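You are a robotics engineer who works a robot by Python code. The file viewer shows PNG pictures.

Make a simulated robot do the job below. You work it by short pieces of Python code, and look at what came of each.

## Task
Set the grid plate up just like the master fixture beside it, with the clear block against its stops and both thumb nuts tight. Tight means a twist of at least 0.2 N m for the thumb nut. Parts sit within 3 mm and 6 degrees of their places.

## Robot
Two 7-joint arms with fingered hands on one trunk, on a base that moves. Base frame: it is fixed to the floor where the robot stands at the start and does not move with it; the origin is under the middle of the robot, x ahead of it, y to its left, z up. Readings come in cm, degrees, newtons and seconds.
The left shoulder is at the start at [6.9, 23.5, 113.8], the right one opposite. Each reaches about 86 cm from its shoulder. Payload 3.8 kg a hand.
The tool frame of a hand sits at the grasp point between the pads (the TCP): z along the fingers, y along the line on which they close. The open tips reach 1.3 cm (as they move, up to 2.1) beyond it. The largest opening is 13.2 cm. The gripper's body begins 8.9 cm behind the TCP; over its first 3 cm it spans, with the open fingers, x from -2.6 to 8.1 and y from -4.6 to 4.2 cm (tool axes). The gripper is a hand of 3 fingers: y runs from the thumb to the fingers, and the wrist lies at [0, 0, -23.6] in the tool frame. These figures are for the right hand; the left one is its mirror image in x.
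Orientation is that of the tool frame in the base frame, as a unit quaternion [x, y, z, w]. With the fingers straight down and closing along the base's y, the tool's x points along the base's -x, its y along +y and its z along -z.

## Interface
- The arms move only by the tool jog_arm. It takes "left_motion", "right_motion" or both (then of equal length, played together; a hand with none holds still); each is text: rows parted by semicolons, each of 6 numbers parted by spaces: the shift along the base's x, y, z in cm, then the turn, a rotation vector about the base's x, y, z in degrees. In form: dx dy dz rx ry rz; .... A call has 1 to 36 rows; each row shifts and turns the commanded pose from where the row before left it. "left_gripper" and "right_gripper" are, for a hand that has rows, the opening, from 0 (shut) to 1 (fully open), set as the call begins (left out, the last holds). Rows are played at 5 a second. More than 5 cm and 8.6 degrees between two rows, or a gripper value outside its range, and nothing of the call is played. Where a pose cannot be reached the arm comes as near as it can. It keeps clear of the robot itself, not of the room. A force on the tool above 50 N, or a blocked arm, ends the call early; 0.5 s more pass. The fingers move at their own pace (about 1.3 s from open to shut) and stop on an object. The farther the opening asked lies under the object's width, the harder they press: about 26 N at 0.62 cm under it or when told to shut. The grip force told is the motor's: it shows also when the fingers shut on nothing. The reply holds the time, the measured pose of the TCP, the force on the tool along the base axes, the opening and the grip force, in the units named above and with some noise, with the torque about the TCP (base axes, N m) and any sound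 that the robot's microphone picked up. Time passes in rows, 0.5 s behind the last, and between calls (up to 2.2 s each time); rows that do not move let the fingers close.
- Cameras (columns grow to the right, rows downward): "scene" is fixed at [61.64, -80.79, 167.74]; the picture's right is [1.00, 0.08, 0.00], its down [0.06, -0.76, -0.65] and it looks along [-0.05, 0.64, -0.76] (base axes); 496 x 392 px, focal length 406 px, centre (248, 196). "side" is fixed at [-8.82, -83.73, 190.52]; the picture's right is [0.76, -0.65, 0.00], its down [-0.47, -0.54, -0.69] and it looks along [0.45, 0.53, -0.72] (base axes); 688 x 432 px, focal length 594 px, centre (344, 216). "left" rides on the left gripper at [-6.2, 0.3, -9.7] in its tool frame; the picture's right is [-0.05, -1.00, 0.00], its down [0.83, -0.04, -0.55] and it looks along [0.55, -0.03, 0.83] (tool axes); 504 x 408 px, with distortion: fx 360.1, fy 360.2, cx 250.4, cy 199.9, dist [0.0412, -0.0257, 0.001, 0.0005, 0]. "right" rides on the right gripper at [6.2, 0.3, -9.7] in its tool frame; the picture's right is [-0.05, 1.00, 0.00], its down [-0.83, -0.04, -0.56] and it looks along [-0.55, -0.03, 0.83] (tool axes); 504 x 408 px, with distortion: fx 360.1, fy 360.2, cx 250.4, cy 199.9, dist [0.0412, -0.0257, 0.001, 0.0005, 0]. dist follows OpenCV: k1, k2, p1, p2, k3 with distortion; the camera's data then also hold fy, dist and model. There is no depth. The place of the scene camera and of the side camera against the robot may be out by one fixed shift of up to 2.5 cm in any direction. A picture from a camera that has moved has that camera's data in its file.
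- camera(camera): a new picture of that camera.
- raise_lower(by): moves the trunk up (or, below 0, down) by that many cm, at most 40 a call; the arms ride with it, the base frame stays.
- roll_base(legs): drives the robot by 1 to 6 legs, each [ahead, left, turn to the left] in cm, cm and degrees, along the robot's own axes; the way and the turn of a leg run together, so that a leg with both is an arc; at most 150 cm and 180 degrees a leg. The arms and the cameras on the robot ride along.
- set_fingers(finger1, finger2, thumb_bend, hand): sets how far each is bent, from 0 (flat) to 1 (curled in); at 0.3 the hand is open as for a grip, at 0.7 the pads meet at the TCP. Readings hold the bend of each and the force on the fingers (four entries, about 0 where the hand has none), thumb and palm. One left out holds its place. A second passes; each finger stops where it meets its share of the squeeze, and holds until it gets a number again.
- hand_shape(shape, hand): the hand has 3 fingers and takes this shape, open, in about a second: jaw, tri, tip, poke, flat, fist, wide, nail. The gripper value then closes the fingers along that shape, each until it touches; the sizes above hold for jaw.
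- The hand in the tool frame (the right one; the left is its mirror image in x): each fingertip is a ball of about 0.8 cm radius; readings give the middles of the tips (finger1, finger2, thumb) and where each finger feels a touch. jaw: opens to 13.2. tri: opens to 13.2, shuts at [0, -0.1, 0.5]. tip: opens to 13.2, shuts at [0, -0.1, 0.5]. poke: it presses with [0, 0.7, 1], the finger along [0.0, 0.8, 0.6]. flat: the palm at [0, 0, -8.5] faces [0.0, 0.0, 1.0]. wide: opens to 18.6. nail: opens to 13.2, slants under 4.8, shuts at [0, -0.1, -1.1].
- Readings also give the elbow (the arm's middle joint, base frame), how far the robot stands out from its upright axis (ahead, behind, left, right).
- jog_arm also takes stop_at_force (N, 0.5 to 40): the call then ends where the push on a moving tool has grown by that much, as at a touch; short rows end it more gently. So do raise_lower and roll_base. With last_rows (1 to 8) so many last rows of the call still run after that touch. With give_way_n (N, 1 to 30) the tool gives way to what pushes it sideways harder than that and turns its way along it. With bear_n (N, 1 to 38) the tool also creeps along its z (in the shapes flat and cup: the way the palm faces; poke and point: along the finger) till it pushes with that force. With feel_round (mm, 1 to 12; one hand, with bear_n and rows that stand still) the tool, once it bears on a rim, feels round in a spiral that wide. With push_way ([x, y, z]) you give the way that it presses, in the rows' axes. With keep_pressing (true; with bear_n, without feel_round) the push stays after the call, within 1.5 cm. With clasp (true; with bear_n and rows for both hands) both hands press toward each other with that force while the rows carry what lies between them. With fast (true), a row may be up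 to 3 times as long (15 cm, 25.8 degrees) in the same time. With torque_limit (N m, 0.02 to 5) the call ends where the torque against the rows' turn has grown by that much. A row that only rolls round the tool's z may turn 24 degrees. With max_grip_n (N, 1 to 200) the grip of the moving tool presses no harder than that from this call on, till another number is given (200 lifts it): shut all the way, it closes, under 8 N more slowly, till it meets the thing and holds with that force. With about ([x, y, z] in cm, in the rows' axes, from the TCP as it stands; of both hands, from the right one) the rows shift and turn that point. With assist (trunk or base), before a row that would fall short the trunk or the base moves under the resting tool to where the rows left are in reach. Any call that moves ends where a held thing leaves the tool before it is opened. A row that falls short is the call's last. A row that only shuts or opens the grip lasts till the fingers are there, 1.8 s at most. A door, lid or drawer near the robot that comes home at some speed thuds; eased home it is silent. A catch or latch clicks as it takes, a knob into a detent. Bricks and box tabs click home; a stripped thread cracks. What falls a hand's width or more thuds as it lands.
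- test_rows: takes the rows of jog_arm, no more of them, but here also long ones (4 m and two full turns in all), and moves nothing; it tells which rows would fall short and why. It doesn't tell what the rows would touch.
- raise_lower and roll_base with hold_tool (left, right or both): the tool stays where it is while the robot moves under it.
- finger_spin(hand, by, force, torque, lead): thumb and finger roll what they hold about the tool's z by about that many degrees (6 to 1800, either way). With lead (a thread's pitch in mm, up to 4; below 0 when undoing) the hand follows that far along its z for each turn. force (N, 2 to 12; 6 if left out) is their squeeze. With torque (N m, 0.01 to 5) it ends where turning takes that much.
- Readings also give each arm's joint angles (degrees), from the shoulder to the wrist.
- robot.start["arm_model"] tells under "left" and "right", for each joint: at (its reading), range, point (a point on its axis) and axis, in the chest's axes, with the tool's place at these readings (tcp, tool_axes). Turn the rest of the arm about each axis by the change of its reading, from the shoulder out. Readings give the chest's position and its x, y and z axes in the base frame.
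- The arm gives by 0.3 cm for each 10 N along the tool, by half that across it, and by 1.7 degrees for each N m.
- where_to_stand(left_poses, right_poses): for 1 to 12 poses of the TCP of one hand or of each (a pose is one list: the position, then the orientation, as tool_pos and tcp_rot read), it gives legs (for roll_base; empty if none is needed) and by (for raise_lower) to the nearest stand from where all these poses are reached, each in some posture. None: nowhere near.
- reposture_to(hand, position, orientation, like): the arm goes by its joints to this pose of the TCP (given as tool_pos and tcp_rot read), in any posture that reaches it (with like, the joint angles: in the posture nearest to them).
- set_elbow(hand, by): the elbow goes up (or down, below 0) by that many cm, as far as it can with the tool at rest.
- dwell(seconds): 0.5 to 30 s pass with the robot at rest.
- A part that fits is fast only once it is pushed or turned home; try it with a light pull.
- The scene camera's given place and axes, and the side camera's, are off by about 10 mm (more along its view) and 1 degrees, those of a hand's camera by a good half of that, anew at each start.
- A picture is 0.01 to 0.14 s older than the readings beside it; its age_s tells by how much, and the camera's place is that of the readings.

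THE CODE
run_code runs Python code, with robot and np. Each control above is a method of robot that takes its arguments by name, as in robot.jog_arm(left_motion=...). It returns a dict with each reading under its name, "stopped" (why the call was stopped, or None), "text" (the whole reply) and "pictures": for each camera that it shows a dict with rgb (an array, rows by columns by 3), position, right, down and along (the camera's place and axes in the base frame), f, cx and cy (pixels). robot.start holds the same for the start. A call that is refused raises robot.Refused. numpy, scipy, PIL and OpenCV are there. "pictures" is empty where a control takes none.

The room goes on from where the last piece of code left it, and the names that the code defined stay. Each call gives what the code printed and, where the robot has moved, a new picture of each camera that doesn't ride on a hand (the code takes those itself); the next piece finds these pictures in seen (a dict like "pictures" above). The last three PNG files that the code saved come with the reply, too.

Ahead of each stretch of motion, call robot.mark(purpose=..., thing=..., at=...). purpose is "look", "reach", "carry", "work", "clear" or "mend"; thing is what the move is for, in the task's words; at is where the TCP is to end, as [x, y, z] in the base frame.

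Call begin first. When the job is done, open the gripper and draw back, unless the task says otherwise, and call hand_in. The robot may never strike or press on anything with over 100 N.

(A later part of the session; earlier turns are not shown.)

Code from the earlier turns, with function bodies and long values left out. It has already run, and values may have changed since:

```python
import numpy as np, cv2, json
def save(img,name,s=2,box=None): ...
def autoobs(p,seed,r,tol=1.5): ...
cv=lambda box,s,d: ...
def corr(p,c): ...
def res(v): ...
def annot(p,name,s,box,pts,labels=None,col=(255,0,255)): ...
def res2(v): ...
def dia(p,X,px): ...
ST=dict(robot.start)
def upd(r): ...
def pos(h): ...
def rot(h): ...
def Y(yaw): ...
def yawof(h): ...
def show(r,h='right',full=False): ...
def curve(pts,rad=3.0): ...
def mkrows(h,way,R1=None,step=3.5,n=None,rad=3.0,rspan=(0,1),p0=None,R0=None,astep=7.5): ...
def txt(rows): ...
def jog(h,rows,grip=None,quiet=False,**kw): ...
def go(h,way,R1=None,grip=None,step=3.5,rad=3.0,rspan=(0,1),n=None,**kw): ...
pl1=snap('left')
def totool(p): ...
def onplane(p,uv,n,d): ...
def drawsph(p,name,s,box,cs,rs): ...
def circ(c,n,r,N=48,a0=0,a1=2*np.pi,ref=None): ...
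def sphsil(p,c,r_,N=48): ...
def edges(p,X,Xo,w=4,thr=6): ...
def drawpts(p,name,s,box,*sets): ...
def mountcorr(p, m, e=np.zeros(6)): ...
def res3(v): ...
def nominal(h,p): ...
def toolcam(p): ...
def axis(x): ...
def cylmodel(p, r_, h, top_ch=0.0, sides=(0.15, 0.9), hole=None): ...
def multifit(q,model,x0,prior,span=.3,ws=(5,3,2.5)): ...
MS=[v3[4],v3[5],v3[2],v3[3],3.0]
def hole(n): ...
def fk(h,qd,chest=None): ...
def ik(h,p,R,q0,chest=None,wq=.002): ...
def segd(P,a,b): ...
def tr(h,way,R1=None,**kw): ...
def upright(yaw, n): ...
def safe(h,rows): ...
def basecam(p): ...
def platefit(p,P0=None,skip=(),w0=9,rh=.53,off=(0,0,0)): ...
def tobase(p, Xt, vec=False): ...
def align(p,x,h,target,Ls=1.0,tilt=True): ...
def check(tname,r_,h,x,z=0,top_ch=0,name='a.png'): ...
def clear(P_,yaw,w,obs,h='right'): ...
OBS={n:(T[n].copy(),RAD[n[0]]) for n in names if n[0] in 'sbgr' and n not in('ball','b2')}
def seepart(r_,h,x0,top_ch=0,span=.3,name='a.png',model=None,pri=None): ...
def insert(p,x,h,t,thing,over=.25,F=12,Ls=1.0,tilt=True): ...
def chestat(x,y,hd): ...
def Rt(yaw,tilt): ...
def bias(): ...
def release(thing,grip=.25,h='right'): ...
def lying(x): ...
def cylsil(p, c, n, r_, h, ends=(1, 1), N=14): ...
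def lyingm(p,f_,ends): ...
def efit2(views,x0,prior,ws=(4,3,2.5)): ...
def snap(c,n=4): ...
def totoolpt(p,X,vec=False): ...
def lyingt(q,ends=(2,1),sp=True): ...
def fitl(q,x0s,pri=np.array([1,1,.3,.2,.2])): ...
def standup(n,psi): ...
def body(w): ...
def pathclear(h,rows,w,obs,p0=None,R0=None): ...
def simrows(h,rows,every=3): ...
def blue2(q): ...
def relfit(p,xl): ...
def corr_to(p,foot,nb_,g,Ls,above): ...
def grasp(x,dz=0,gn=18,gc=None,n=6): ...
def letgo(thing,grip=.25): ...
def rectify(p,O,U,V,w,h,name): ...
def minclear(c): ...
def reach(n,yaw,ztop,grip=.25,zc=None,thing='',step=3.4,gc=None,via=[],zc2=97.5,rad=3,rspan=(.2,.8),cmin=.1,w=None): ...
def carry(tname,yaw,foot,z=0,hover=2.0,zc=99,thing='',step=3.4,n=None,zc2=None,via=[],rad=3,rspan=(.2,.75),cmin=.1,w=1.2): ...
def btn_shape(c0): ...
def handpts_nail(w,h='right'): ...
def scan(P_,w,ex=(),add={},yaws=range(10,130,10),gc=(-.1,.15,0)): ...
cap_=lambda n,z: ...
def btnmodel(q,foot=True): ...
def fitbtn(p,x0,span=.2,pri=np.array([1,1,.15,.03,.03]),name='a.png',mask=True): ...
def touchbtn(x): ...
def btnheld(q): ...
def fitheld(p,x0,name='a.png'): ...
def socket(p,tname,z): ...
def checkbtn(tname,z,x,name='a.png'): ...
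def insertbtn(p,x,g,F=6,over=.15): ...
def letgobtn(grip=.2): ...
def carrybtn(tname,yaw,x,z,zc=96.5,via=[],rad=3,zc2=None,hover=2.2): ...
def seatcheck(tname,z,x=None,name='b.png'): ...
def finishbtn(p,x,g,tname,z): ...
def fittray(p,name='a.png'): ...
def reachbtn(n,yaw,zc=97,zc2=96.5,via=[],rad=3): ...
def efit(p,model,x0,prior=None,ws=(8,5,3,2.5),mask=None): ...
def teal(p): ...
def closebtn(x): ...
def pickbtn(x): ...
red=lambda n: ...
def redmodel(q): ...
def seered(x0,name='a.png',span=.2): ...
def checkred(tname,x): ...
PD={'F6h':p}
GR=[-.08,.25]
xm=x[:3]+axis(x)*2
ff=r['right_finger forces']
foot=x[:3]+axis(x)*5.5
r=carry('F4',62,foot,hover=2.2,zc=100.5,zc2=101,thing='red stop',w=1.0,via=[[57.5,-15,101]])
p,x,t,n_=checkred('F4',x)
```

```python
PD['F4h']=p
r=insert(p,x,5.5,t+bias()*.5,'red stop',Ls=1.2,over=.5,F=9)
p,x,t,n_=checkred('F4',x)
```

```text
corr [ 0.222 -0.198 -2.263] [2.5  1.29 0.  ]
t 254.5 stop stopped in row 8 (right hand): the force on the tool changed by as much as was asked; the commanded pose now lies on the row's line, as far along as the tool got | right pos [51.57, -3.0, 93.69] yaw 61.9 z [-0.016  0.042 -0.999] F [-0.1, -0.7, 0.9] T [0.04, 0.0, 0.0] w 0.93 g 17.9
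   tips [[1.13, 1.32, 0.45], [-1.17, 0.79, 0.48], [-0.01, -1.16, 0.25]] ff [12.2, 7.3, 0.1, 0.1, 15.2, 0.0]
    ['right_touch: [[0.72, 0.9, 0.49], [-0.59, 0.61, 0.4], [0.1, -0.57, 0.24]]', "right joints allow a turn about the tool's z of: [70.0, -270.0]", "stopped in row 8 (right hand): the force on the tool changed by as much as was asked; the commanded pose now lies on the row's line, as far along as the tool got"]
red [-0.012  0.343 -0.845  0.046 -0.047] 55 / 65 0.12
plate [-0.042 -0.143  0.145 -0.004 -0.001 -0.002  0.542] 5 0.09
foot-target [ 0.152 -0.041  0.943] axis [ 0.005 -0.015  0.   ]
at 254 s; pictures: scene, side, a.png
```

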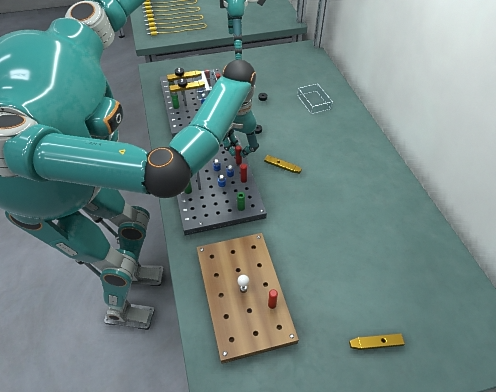

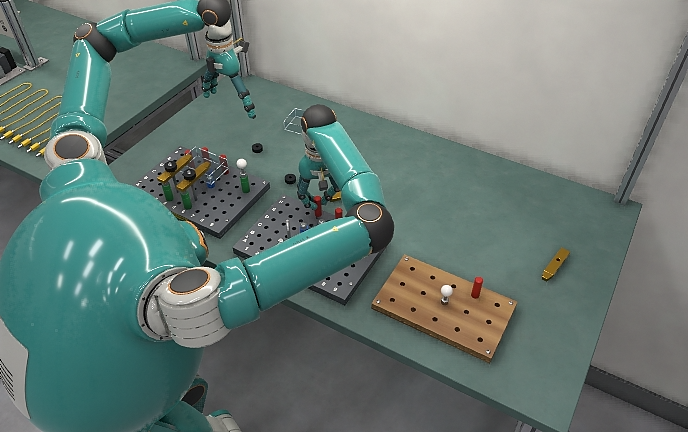

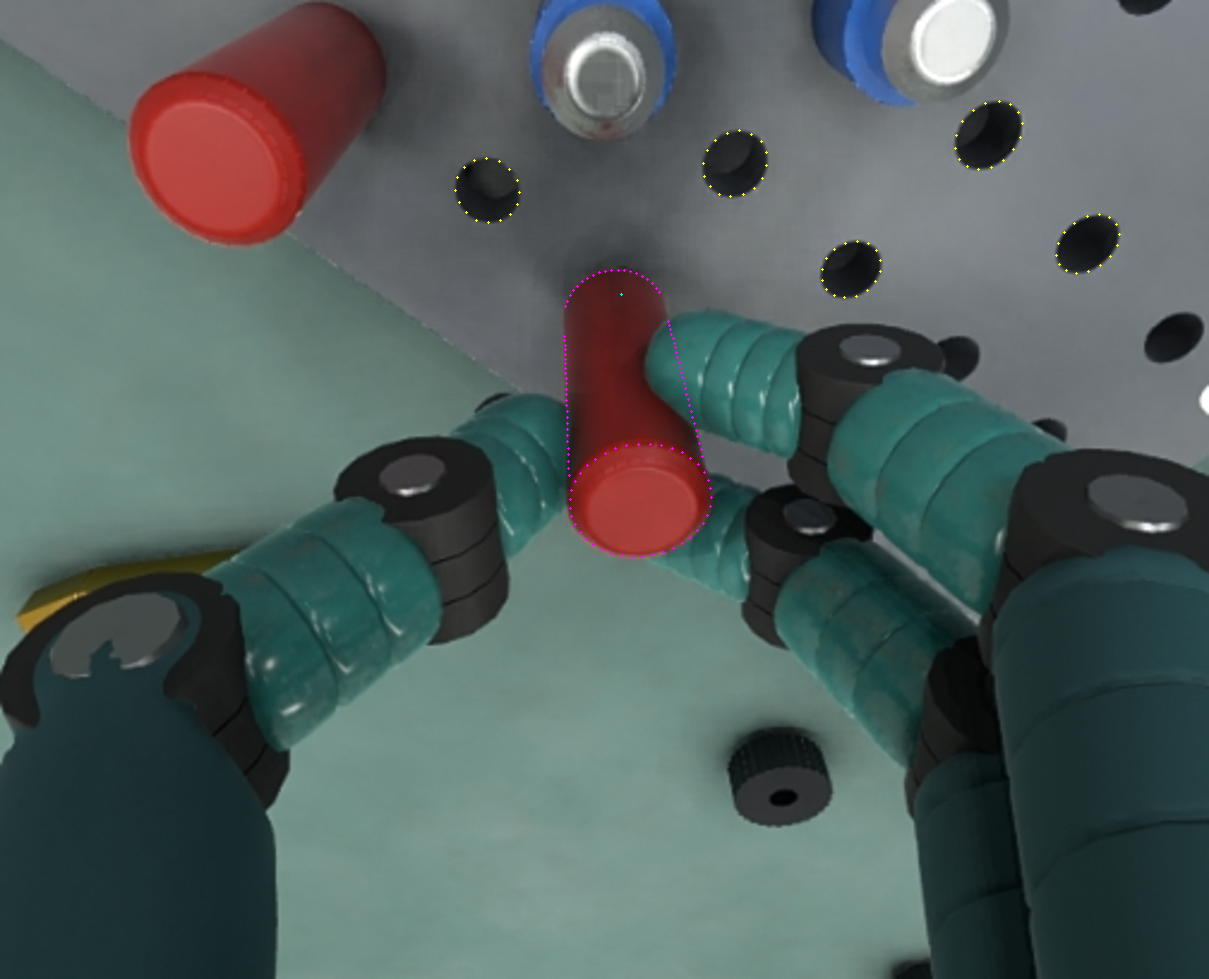

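```python
r=jog('right',[[-.1,.03,.08,0,0,0],[-.08,.02,0,0,0,0],[0,0,-.2,0,0,0]]+[[0,0,-.22,0,0,0]]*6,stop_at_force=9)
p,x,t,n_=checkred('F4',x)
```

```text
t 257.2 stop stopped in row 9 (right hand): the force on the tool changed by as much as was asked; the commanded pose now lies on the row's line, as far along as the tool got | right pos [51.47, -2.76, 92.48] yaw 61.9 z [-0.016  0.042 -0.999] F [0.2, -0.1, 1.9] T [0.01, -0.03, 0.03] w 0.92 g 18.2
   tips [[1.13, 1.32, 0.45], [-1.17, 0.79, 0.48], [-0.01, -1.16, 0.25]] ff [12.2, 7.7, 0.1, 0.0, 15.4, 0.1]
    ['right_touch: [[0.8, 0.88, 0.47], [-0.69, 0.59, 0.34], [0.05, -0.58, 0.33]]', "right joints allow a turn about the tool's z of: [70.0, -270.0]", "stopped in row 9 (right hand): the force on the tool changed by as much as was asked; the commanded pose now lies on the row's line, as far along as the tool got"]
red [ 0.02   0.327 -0.876  0.044 -0.042] 60 / 67 0.14
plate [ 0.002 -0.192  0.112 -0.006  0.001 -0.002  0.542] 5 0.11
foot-target [ 0.013  0.055 -0.13 ] axis [ 0.002 -0.01   0.   ]
at 257 s; pictures: scene, side, a.png
```

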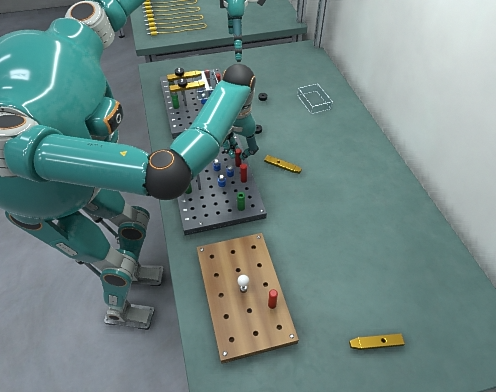

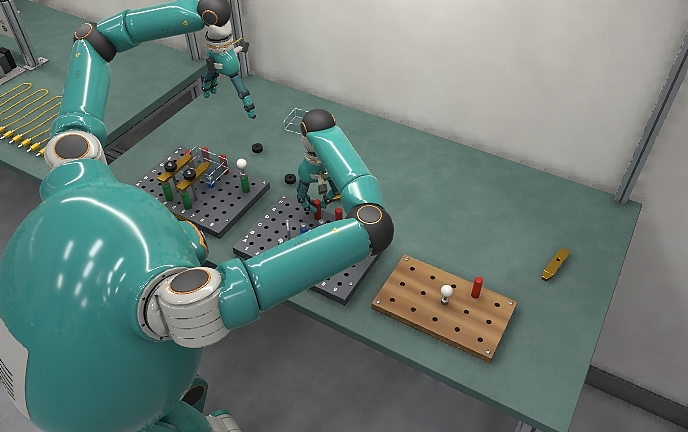

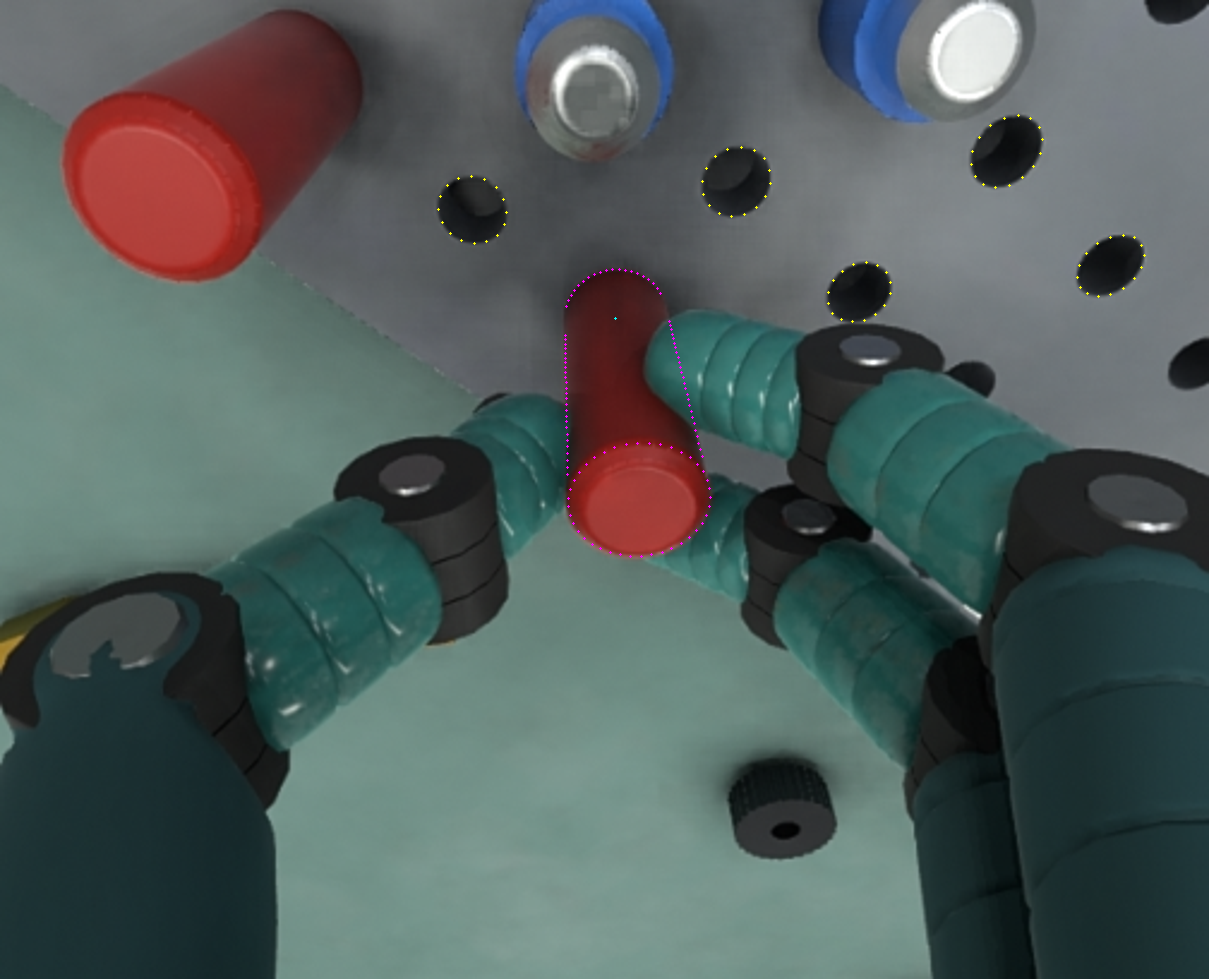

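```python
letgo('red stop',.23)
p,x,t,n_=checkred('F4',x); PD['F4o']=p
OBS.update(red('F4'))
r=reach('r4',32,-.7,grip=None,gc=[.15,.25],thing='red stop',zc=98,zc2=97.5,w=3.0,via=[[58.5,-16,98]])
del OBS['r4']
p,x=seered([GR[0],GR[1],-.7,0,0],name='b.png')
```

```text
t 258.5 stop None | right pos [51.43, -2.81, 92.35] yaw 61.9 z [-0.016  0.042 -0.999] F [-0.1, 0.5, 0.1] T [-0.02, 0.02, -0.02] w 2.99 g 0.0
   tips [[1.24, 2.44, 0.55], [-1.23, 2.28, 0.47], [0.07, -2.36, 0.32]] ff [0.0, 0.0, 0.1, 0.0, 0.0, 0.0]
    ['left_mean force: [-0.27, -0.13, -0.09]', 'right_mean force: [0.07, 0.05, 0.84]', "right joints allow a turn about the tool's z of: [70.0, -270.0]"]
red [-0.08   0.318 -0.959  0.048 -0.036] 105 / 112 0.12
plate [-0.045 -0.245  0.154 -0.005 -0.002 -0.001  0.542] 4 0.07
foot-target [ 0.026  0.052 -0.129] axis [-0.007 -0.01   0.   ]
Traceback (most recent call last):
  File "code101", line 4, in <module>
    r=reach('r4',32,-.7,grip=None,gc=[.15,.25],thing='red stop',zc=98,zc2=97.5,w=3.0,via=[[58.5,-16,98]])
  File "code64", line 4, in reach
    R1=Y(yaw); gc=GC if gc is None else gc; tgt=T[n]+OFF-R1.apply(gc+[0,0,ztop]); p0=pos('right')
                                                         ~~~~~~~~^^^^^^^^^^^^^^^
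ValueError: Expected input of shape (3,) or (P, 3), got (5,).
at 258 s; pictures: scene, side, a.png
```

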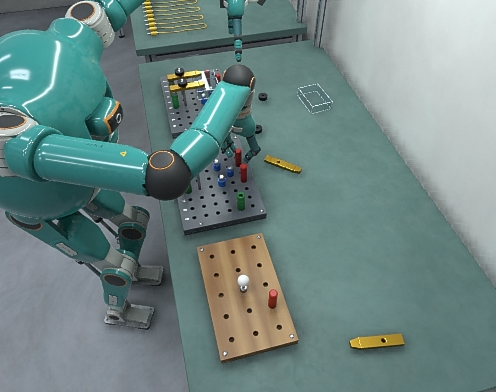

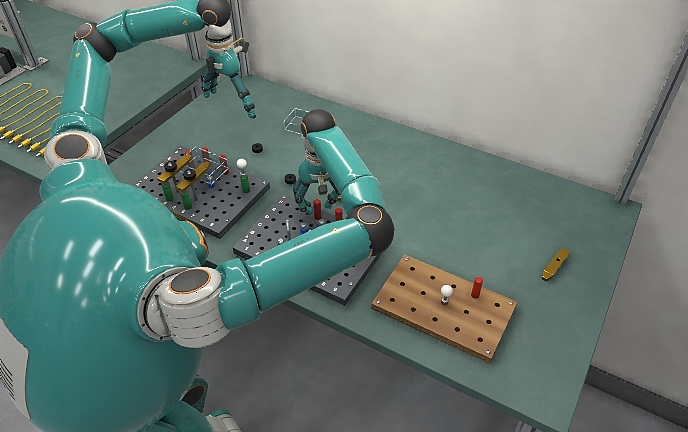

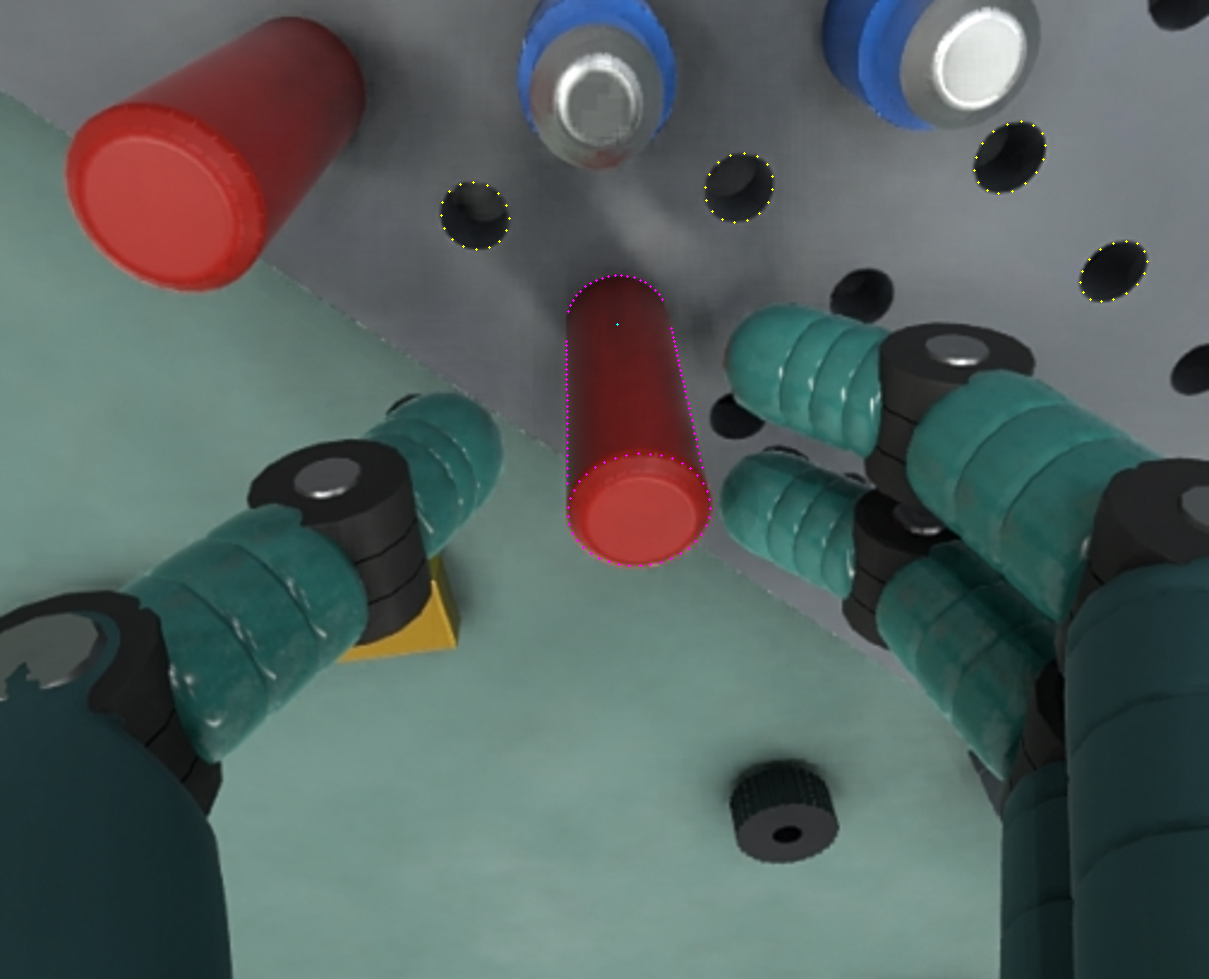

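```python
GR=np.array([-.08,.25,0])
r=reach('r4',32,-.7,grip=None,gc=np.array([.15,.25,0]),thing='red stop',zc=98,zc2=97.5,w=3.0,via=[[58.5,-16,98]])
del OBS['r4']
p,x=seered([GR[0],GR[1],-.7,0,0],name='b.png')
```

```text
0.4F4 1.3F4 3.2F4 3.5F6 3.4F6 4.1F6 4.3E9 4.3E9 5.4E9 7.2E9 8.5top 8.2ball 6.5ball 4.8ball 4.2ball 3.4ball 2.1ball 1.6ball
t 262.4 stop None | right pos [62.5, -43.55, 92.48] yaw 32.0 z [-0.002 -0.001 -1.   ] F [-1.0, -0.2, 0.1] T [0.01, -0.01, 0.0] w 2.94 g 0.0
   tips [[1.24, 2.44, 0.55], [-1.24, 2.34, 0.55], [0.07, -2.36, 0.32]] ff [0.0, 0.1, 0.0, 0.0, 0.0, 0.0]
    ["right joints allow a turn about the tool's z of: [100.0, -240.0]"]
red [ 0.027  0.34  -0.671  0.008 -0.006] 98 / 111 0.13
at 262 s; pictures: scene, side, b.png
```

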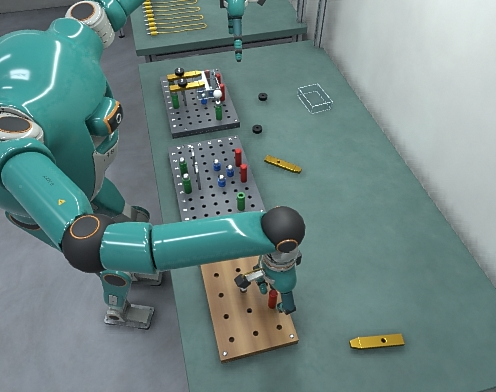

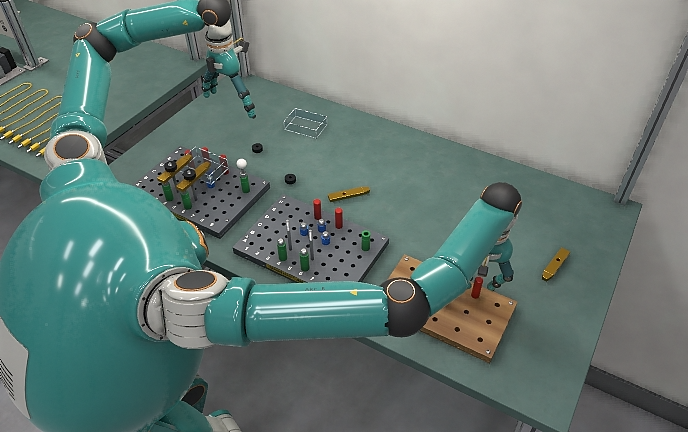

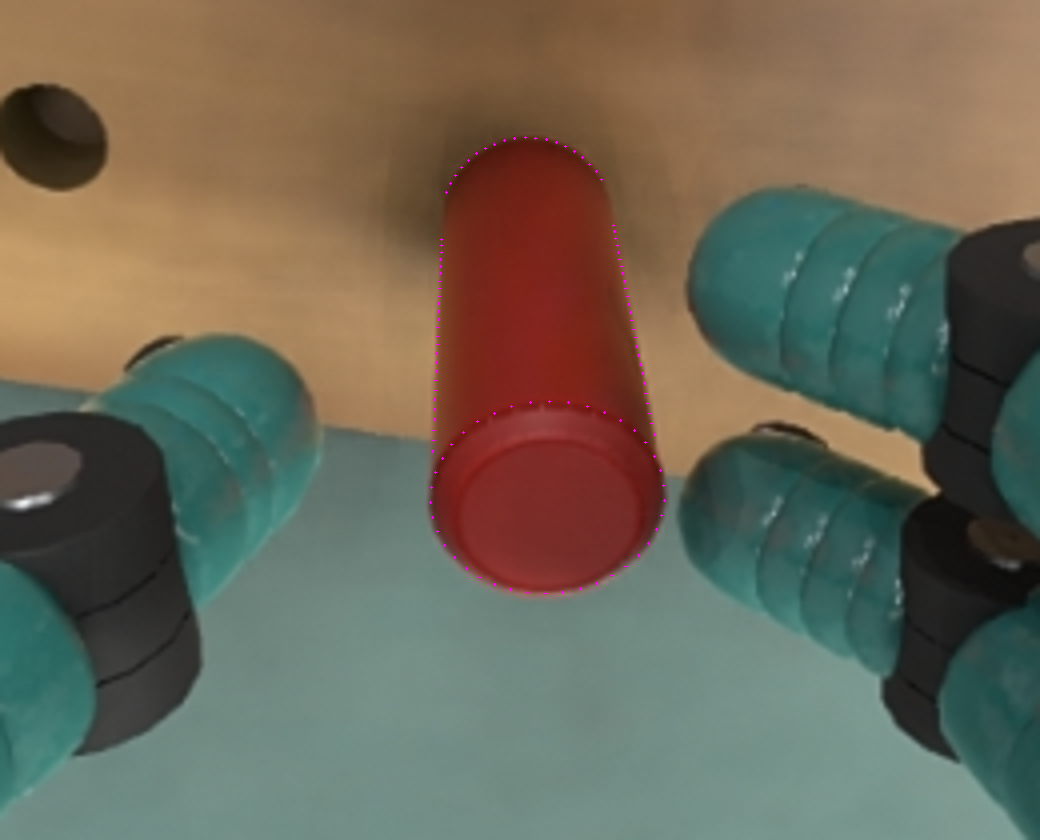

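```python
xm=x[:3]+axis(x)*2
r=grasp(xm,gc=GR)
p,x=seered([GR[0],GR[1],x[2],0,0])
ff=r['right_finger forces']
assert min(ff[0],ff[1])>3 and .7<r['right_gripper_width']<1.3
foot=x[:3]+axis(x)*5.5; print(foot,hole('E3'))
r=carry('E3',28,foot,hover=2.2,zc=100.5,zc2=101.2,thing='red stop',w=1.0,via=[[57.5,-12,101.2],[53,1.0,101.2]])
p,x,t,n_=checkred('E3',x)
```

```text
t 263.9 stop None | right pos [62.55, -43.38, 92.46] yaw 32.0 z [-0.002 -0.001 -1.   ] F [0.1, -0.6, 0.2] T [0.01, 0.06, -0.02] w 0.67 g 12.9
   tips [[1.17, 1.52, 0.64], [-1.21, 1.01, 0.51], [0.05, -1.12, 0.36]] ff [7.4, 5.1, 0.0, 0.0, 10.4, 0.0]
    ['left_mean force: [-0.03, -0.2, 0.14]', 'right_mean force: [0.15, -0.29, 0.07]', 'right_touch: [[0.72, 1.14, 0.52], [-0.57, 0.67, 0.45], [0.06, -0.51, 0.37]]', "right joints allow a turn about the tool's z of: [100.0, -240.0]"]
red [ 0.035  0.472 -0.601  0.004 -0.054] 68 / 80 0.27
Traceback (most recent call last):
  File "code103", line 5, in <module>
    assert min(ff[0],ff[1])>3 and .7<r['right_gripper_width']<1.3
           ^^^^^^^^^^^^^^^^^^^^^^^^^^^^^^^^^^^^^^^^^^^^^^^^^^^^^^
AssertionError
at 264 s; pictures: scene, side, a.png
```

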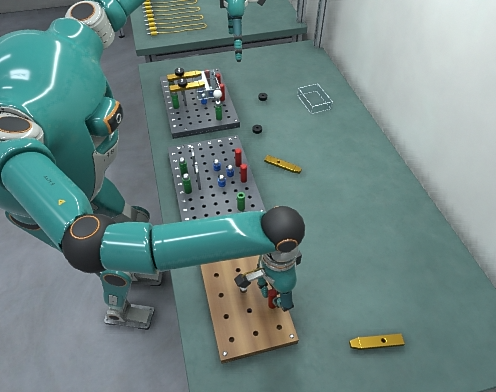

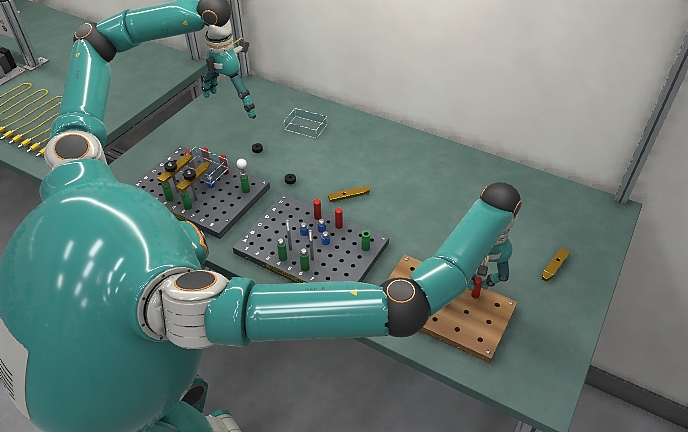

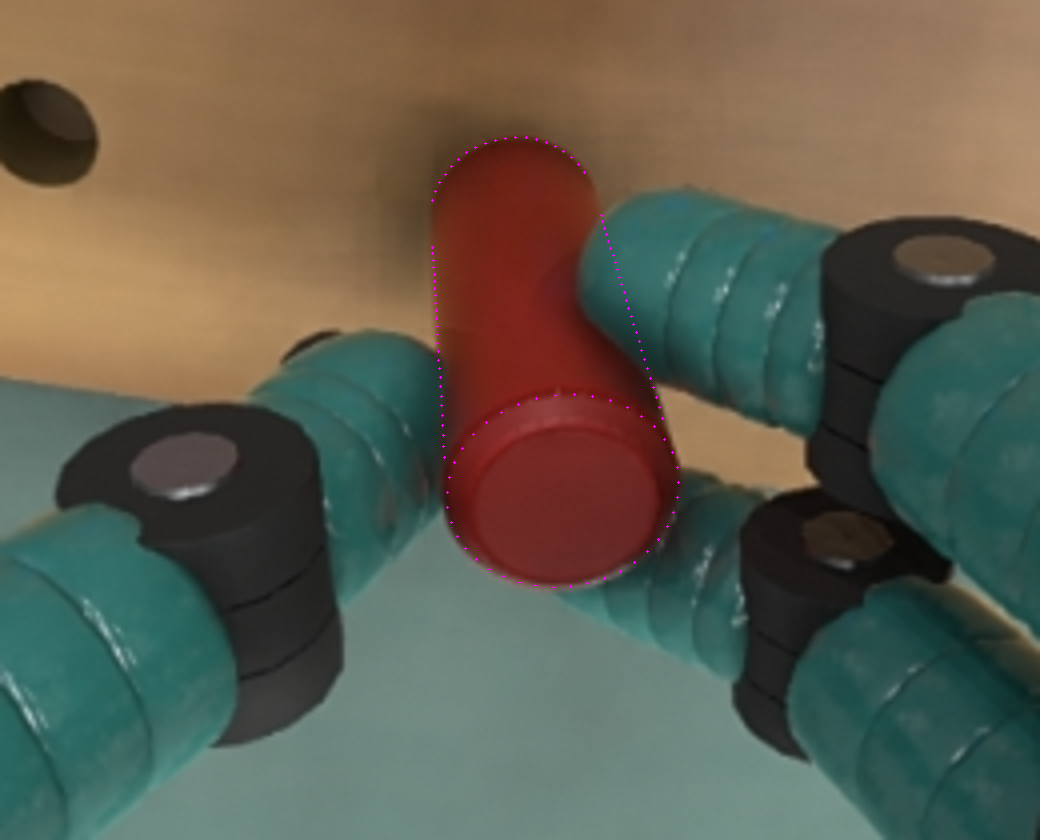

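```python
foot=x[:3]+axis(x)*5.5; print(foot,hole('E3'))
r=carry('E3',28,foot,hover=2.2,zc=100.5,zc2=101.2,thing='red stop',w=1.0,via=[[57.5,-12,101.2],[53,1.0,101.2]])
p,x,t,n_=checkred('E3',x)
```

```text
[0.05497136 0.17452789 4.8912022 ] [47.24194283 -0.60386539 87.92835157]
2.5ball 3.1ball 4.5ball 6.6ball 7.1ball 7.5ball 8.9ball 10.6ball 11.1E9 9.1E9 7.7E9 7.3E9 7.8E9 6.9F6 6.5F6 6.8F4 6.5F4 6.6F4 6.3F4 4.1F4 2.3F4 1.6F4
t 268.8 stop None | right pos [47.09, -1.22, 94.9] yaw 28.1 z [-0.     0.002 -1.   ] F [-1.3, -0.1, -0.1] T [-0.01, 0.01, 0.01] w 0.74 g 17.2
   tips [[1.21, 1.44, 0.45], [-1.21, 0.94, 0.42], [0.05, -1.12, 0.36]] ff [11.5, 6.1, 0.0, 0.1, 14.9, 0.0]
    ['right_touch: [[0.77, 1.01, 0.51], [-0.82, 0.67, 0.42], [0.07, -0.5, 0.41]]', "right joints allow a turn about the tool's z of: [30.0, -310.0]"]
red [-0.004  0.459 -0.613  0.011 -0.053] 61 / 67 0.24
plate [-0.003 -0.168  0.025 -0.004  0.004 -0.001  0.544] 7 0.09
foot-target [-0.235 -0.076  2.093] axis [ 0.02  -0.044  0.001]
at 269 s; pictures: scene, side, a.png
```

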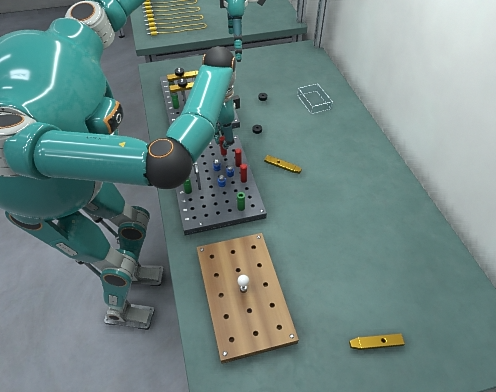

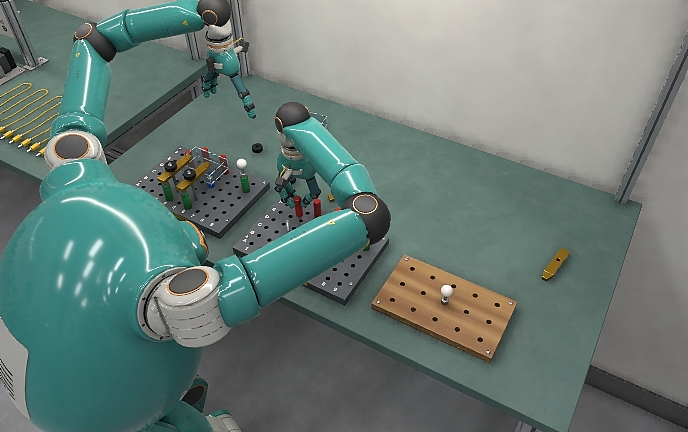

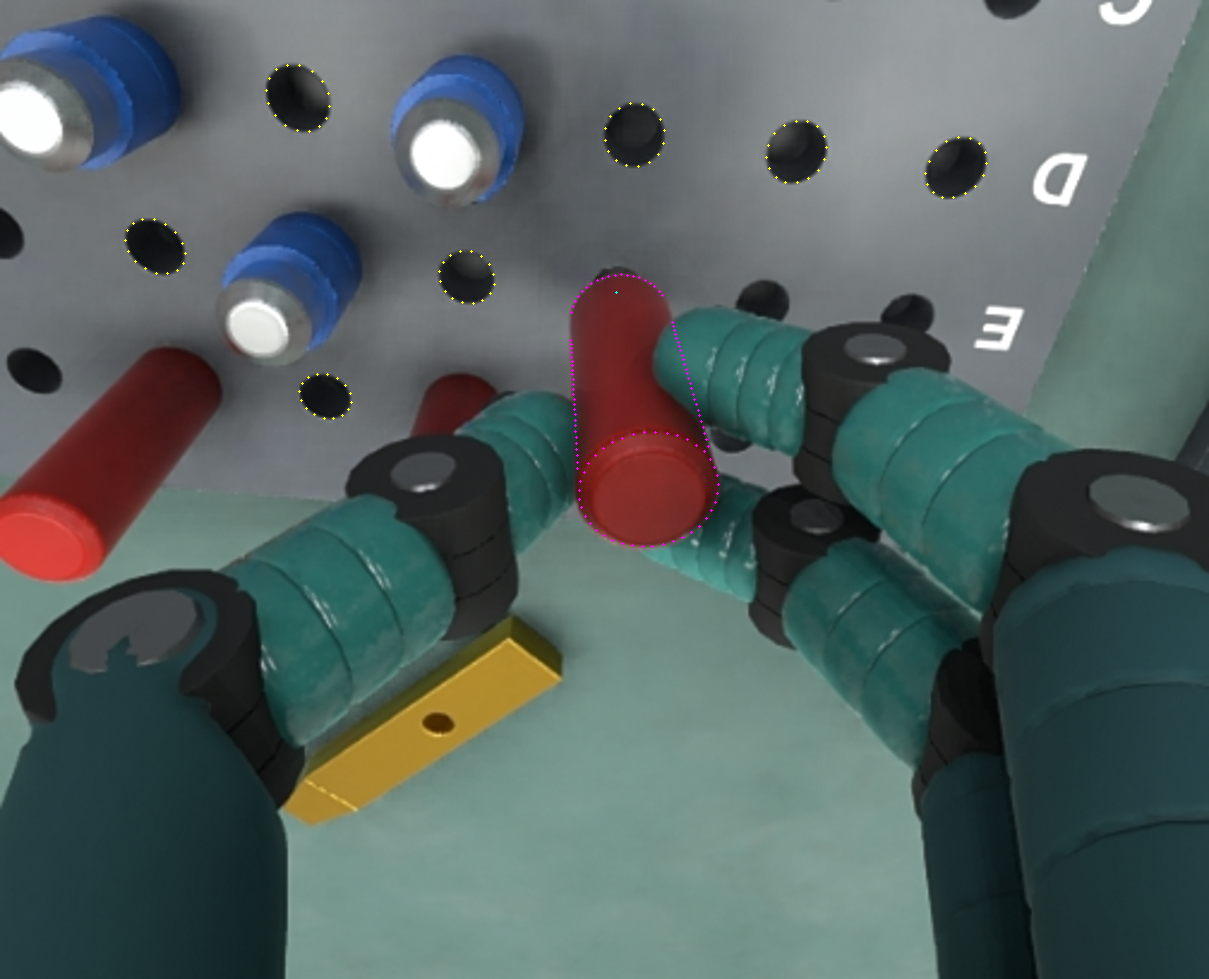

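```python
PD['E3h']=p
r=insert(p,x,5.5,t+bias()+[0,0,-.1],'red stop',Ls=1.2,over=.4,F=9)
p,x,t,n_=checkred('E3',x)
```

```text
corr [ 0.357 -0.138 -2.208] [2.79 0.92 0.  ]
t 271.1 stop None | right pos [47.68, -1.11, 92.55] yaw 27.9 z [-0.013  0.05  -0.999] F [0.3, 0.2, 1.4] T [-0.02, 0.02, 0.02] w 0.74 g 18.5
   tips [[1.21, 1.44, 0.45], [-1.21, 0.94, 0.42], [0.05, -1.12, 0.36]] ff [12.6, 7.0, 0.0, 0.0, 16.7, 0.0]
    ['right_touch: [[0.82, 0.97, 0.56], [-0.66, 0.58, 0.44], [0.09, -0.55, 0.38]]', "right joints allow a turn about the tool's z of: [30.0, -310.0]"]
red [ 0.01   0.451 -0.655  0.01  -0.051] 63 / 68 0.19
plate [ 0.126 -0.111  0.038 -0.001  0.004  0.     0.545] 7 0.12
foot-target [ 0.068  0.08  -0.225] axis [ 0.006  0.005 -0.   ]
at 271 s; pictures: scene, side, a.png
```

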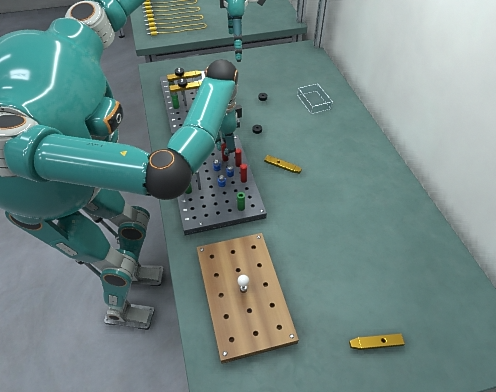

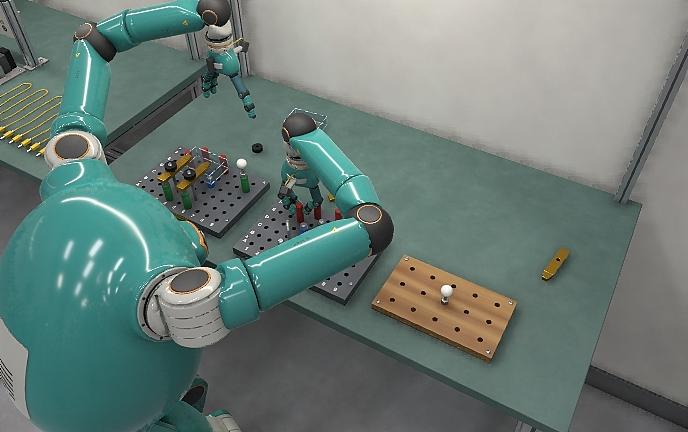

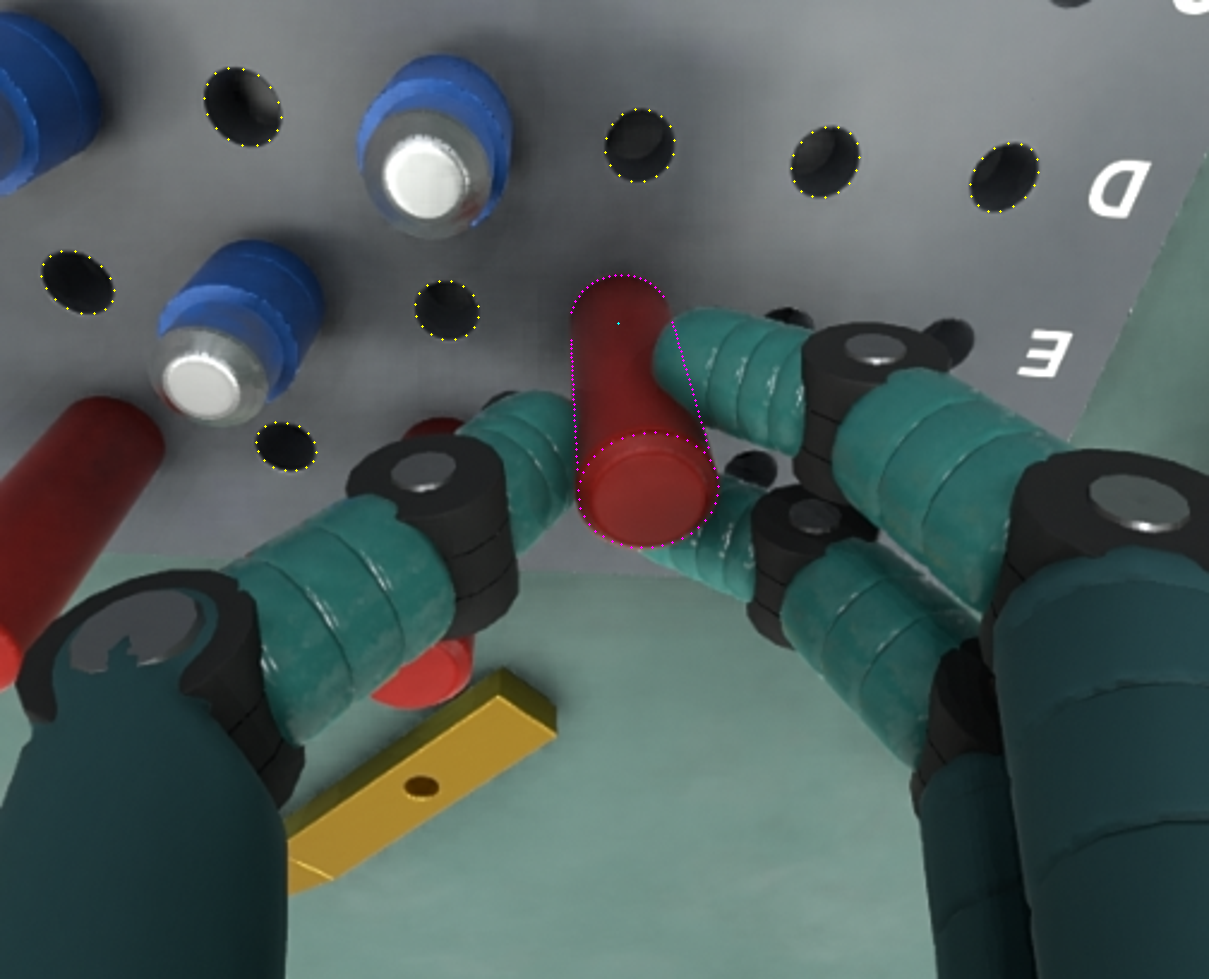

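```python
letgo('red stop',.23)
p,x,t,n_=checkred('E3',x); PD['E3o']=p
OBS.update(red('E3'))
save(pl1['rgb'],'b.png',2.4)
pl=snap('left'); save(pl['rgb'],'c.png',2.4)
print(MS, pl1['position'], pl['position'], ST['left_tool_pos'])
```

```text
t 272.3 stop None | right pos [47.5, -1.25, 92.38] yaw 27.9 z [-0.014  0.05  -0.999] F [-0.3, -0.4, 0.1] T [-0.01, -0.03, -0.02] w 3.07 g 0.1
   tips [[1.18, 2.41, 0.59], [-1.23, 2.29, 0.45], [0.01, -2.38, 0.52]] ff [0.0, 0.0, 0.0, 0.1, 0.0, 0.0]
    ['left_mean force: [-0.1, -0.14, -0.12]', 'right_mean force: [0.29, 0.21, 1.47]', "right joints allow a turn about the tool's z of: [30.0, -310.0]"]
red [ 0.023  0.447 -0.951  0.012 -0.051] 104 / 105 0.15
plate [ 0.056 -0.191 -0.006 -0.004  0.003 -0.002  0.545] 6 0.11
foot-target [ 0.028  0.042 -0.033] axis [ 0.006  0.005 -0.   ]
[np.float64(23.853442968566682), np.float64(35.700676292001035), np.float64(87.92835157366098), np.float64(0.33883367948811677), 3.0] [ 51.91  30.55 117.77] [ 54.3   28.16 117.88] [48.19, 26.72, 108.12]
at 272 s; pictures: scene, side, a.png, b.png, c.png
```

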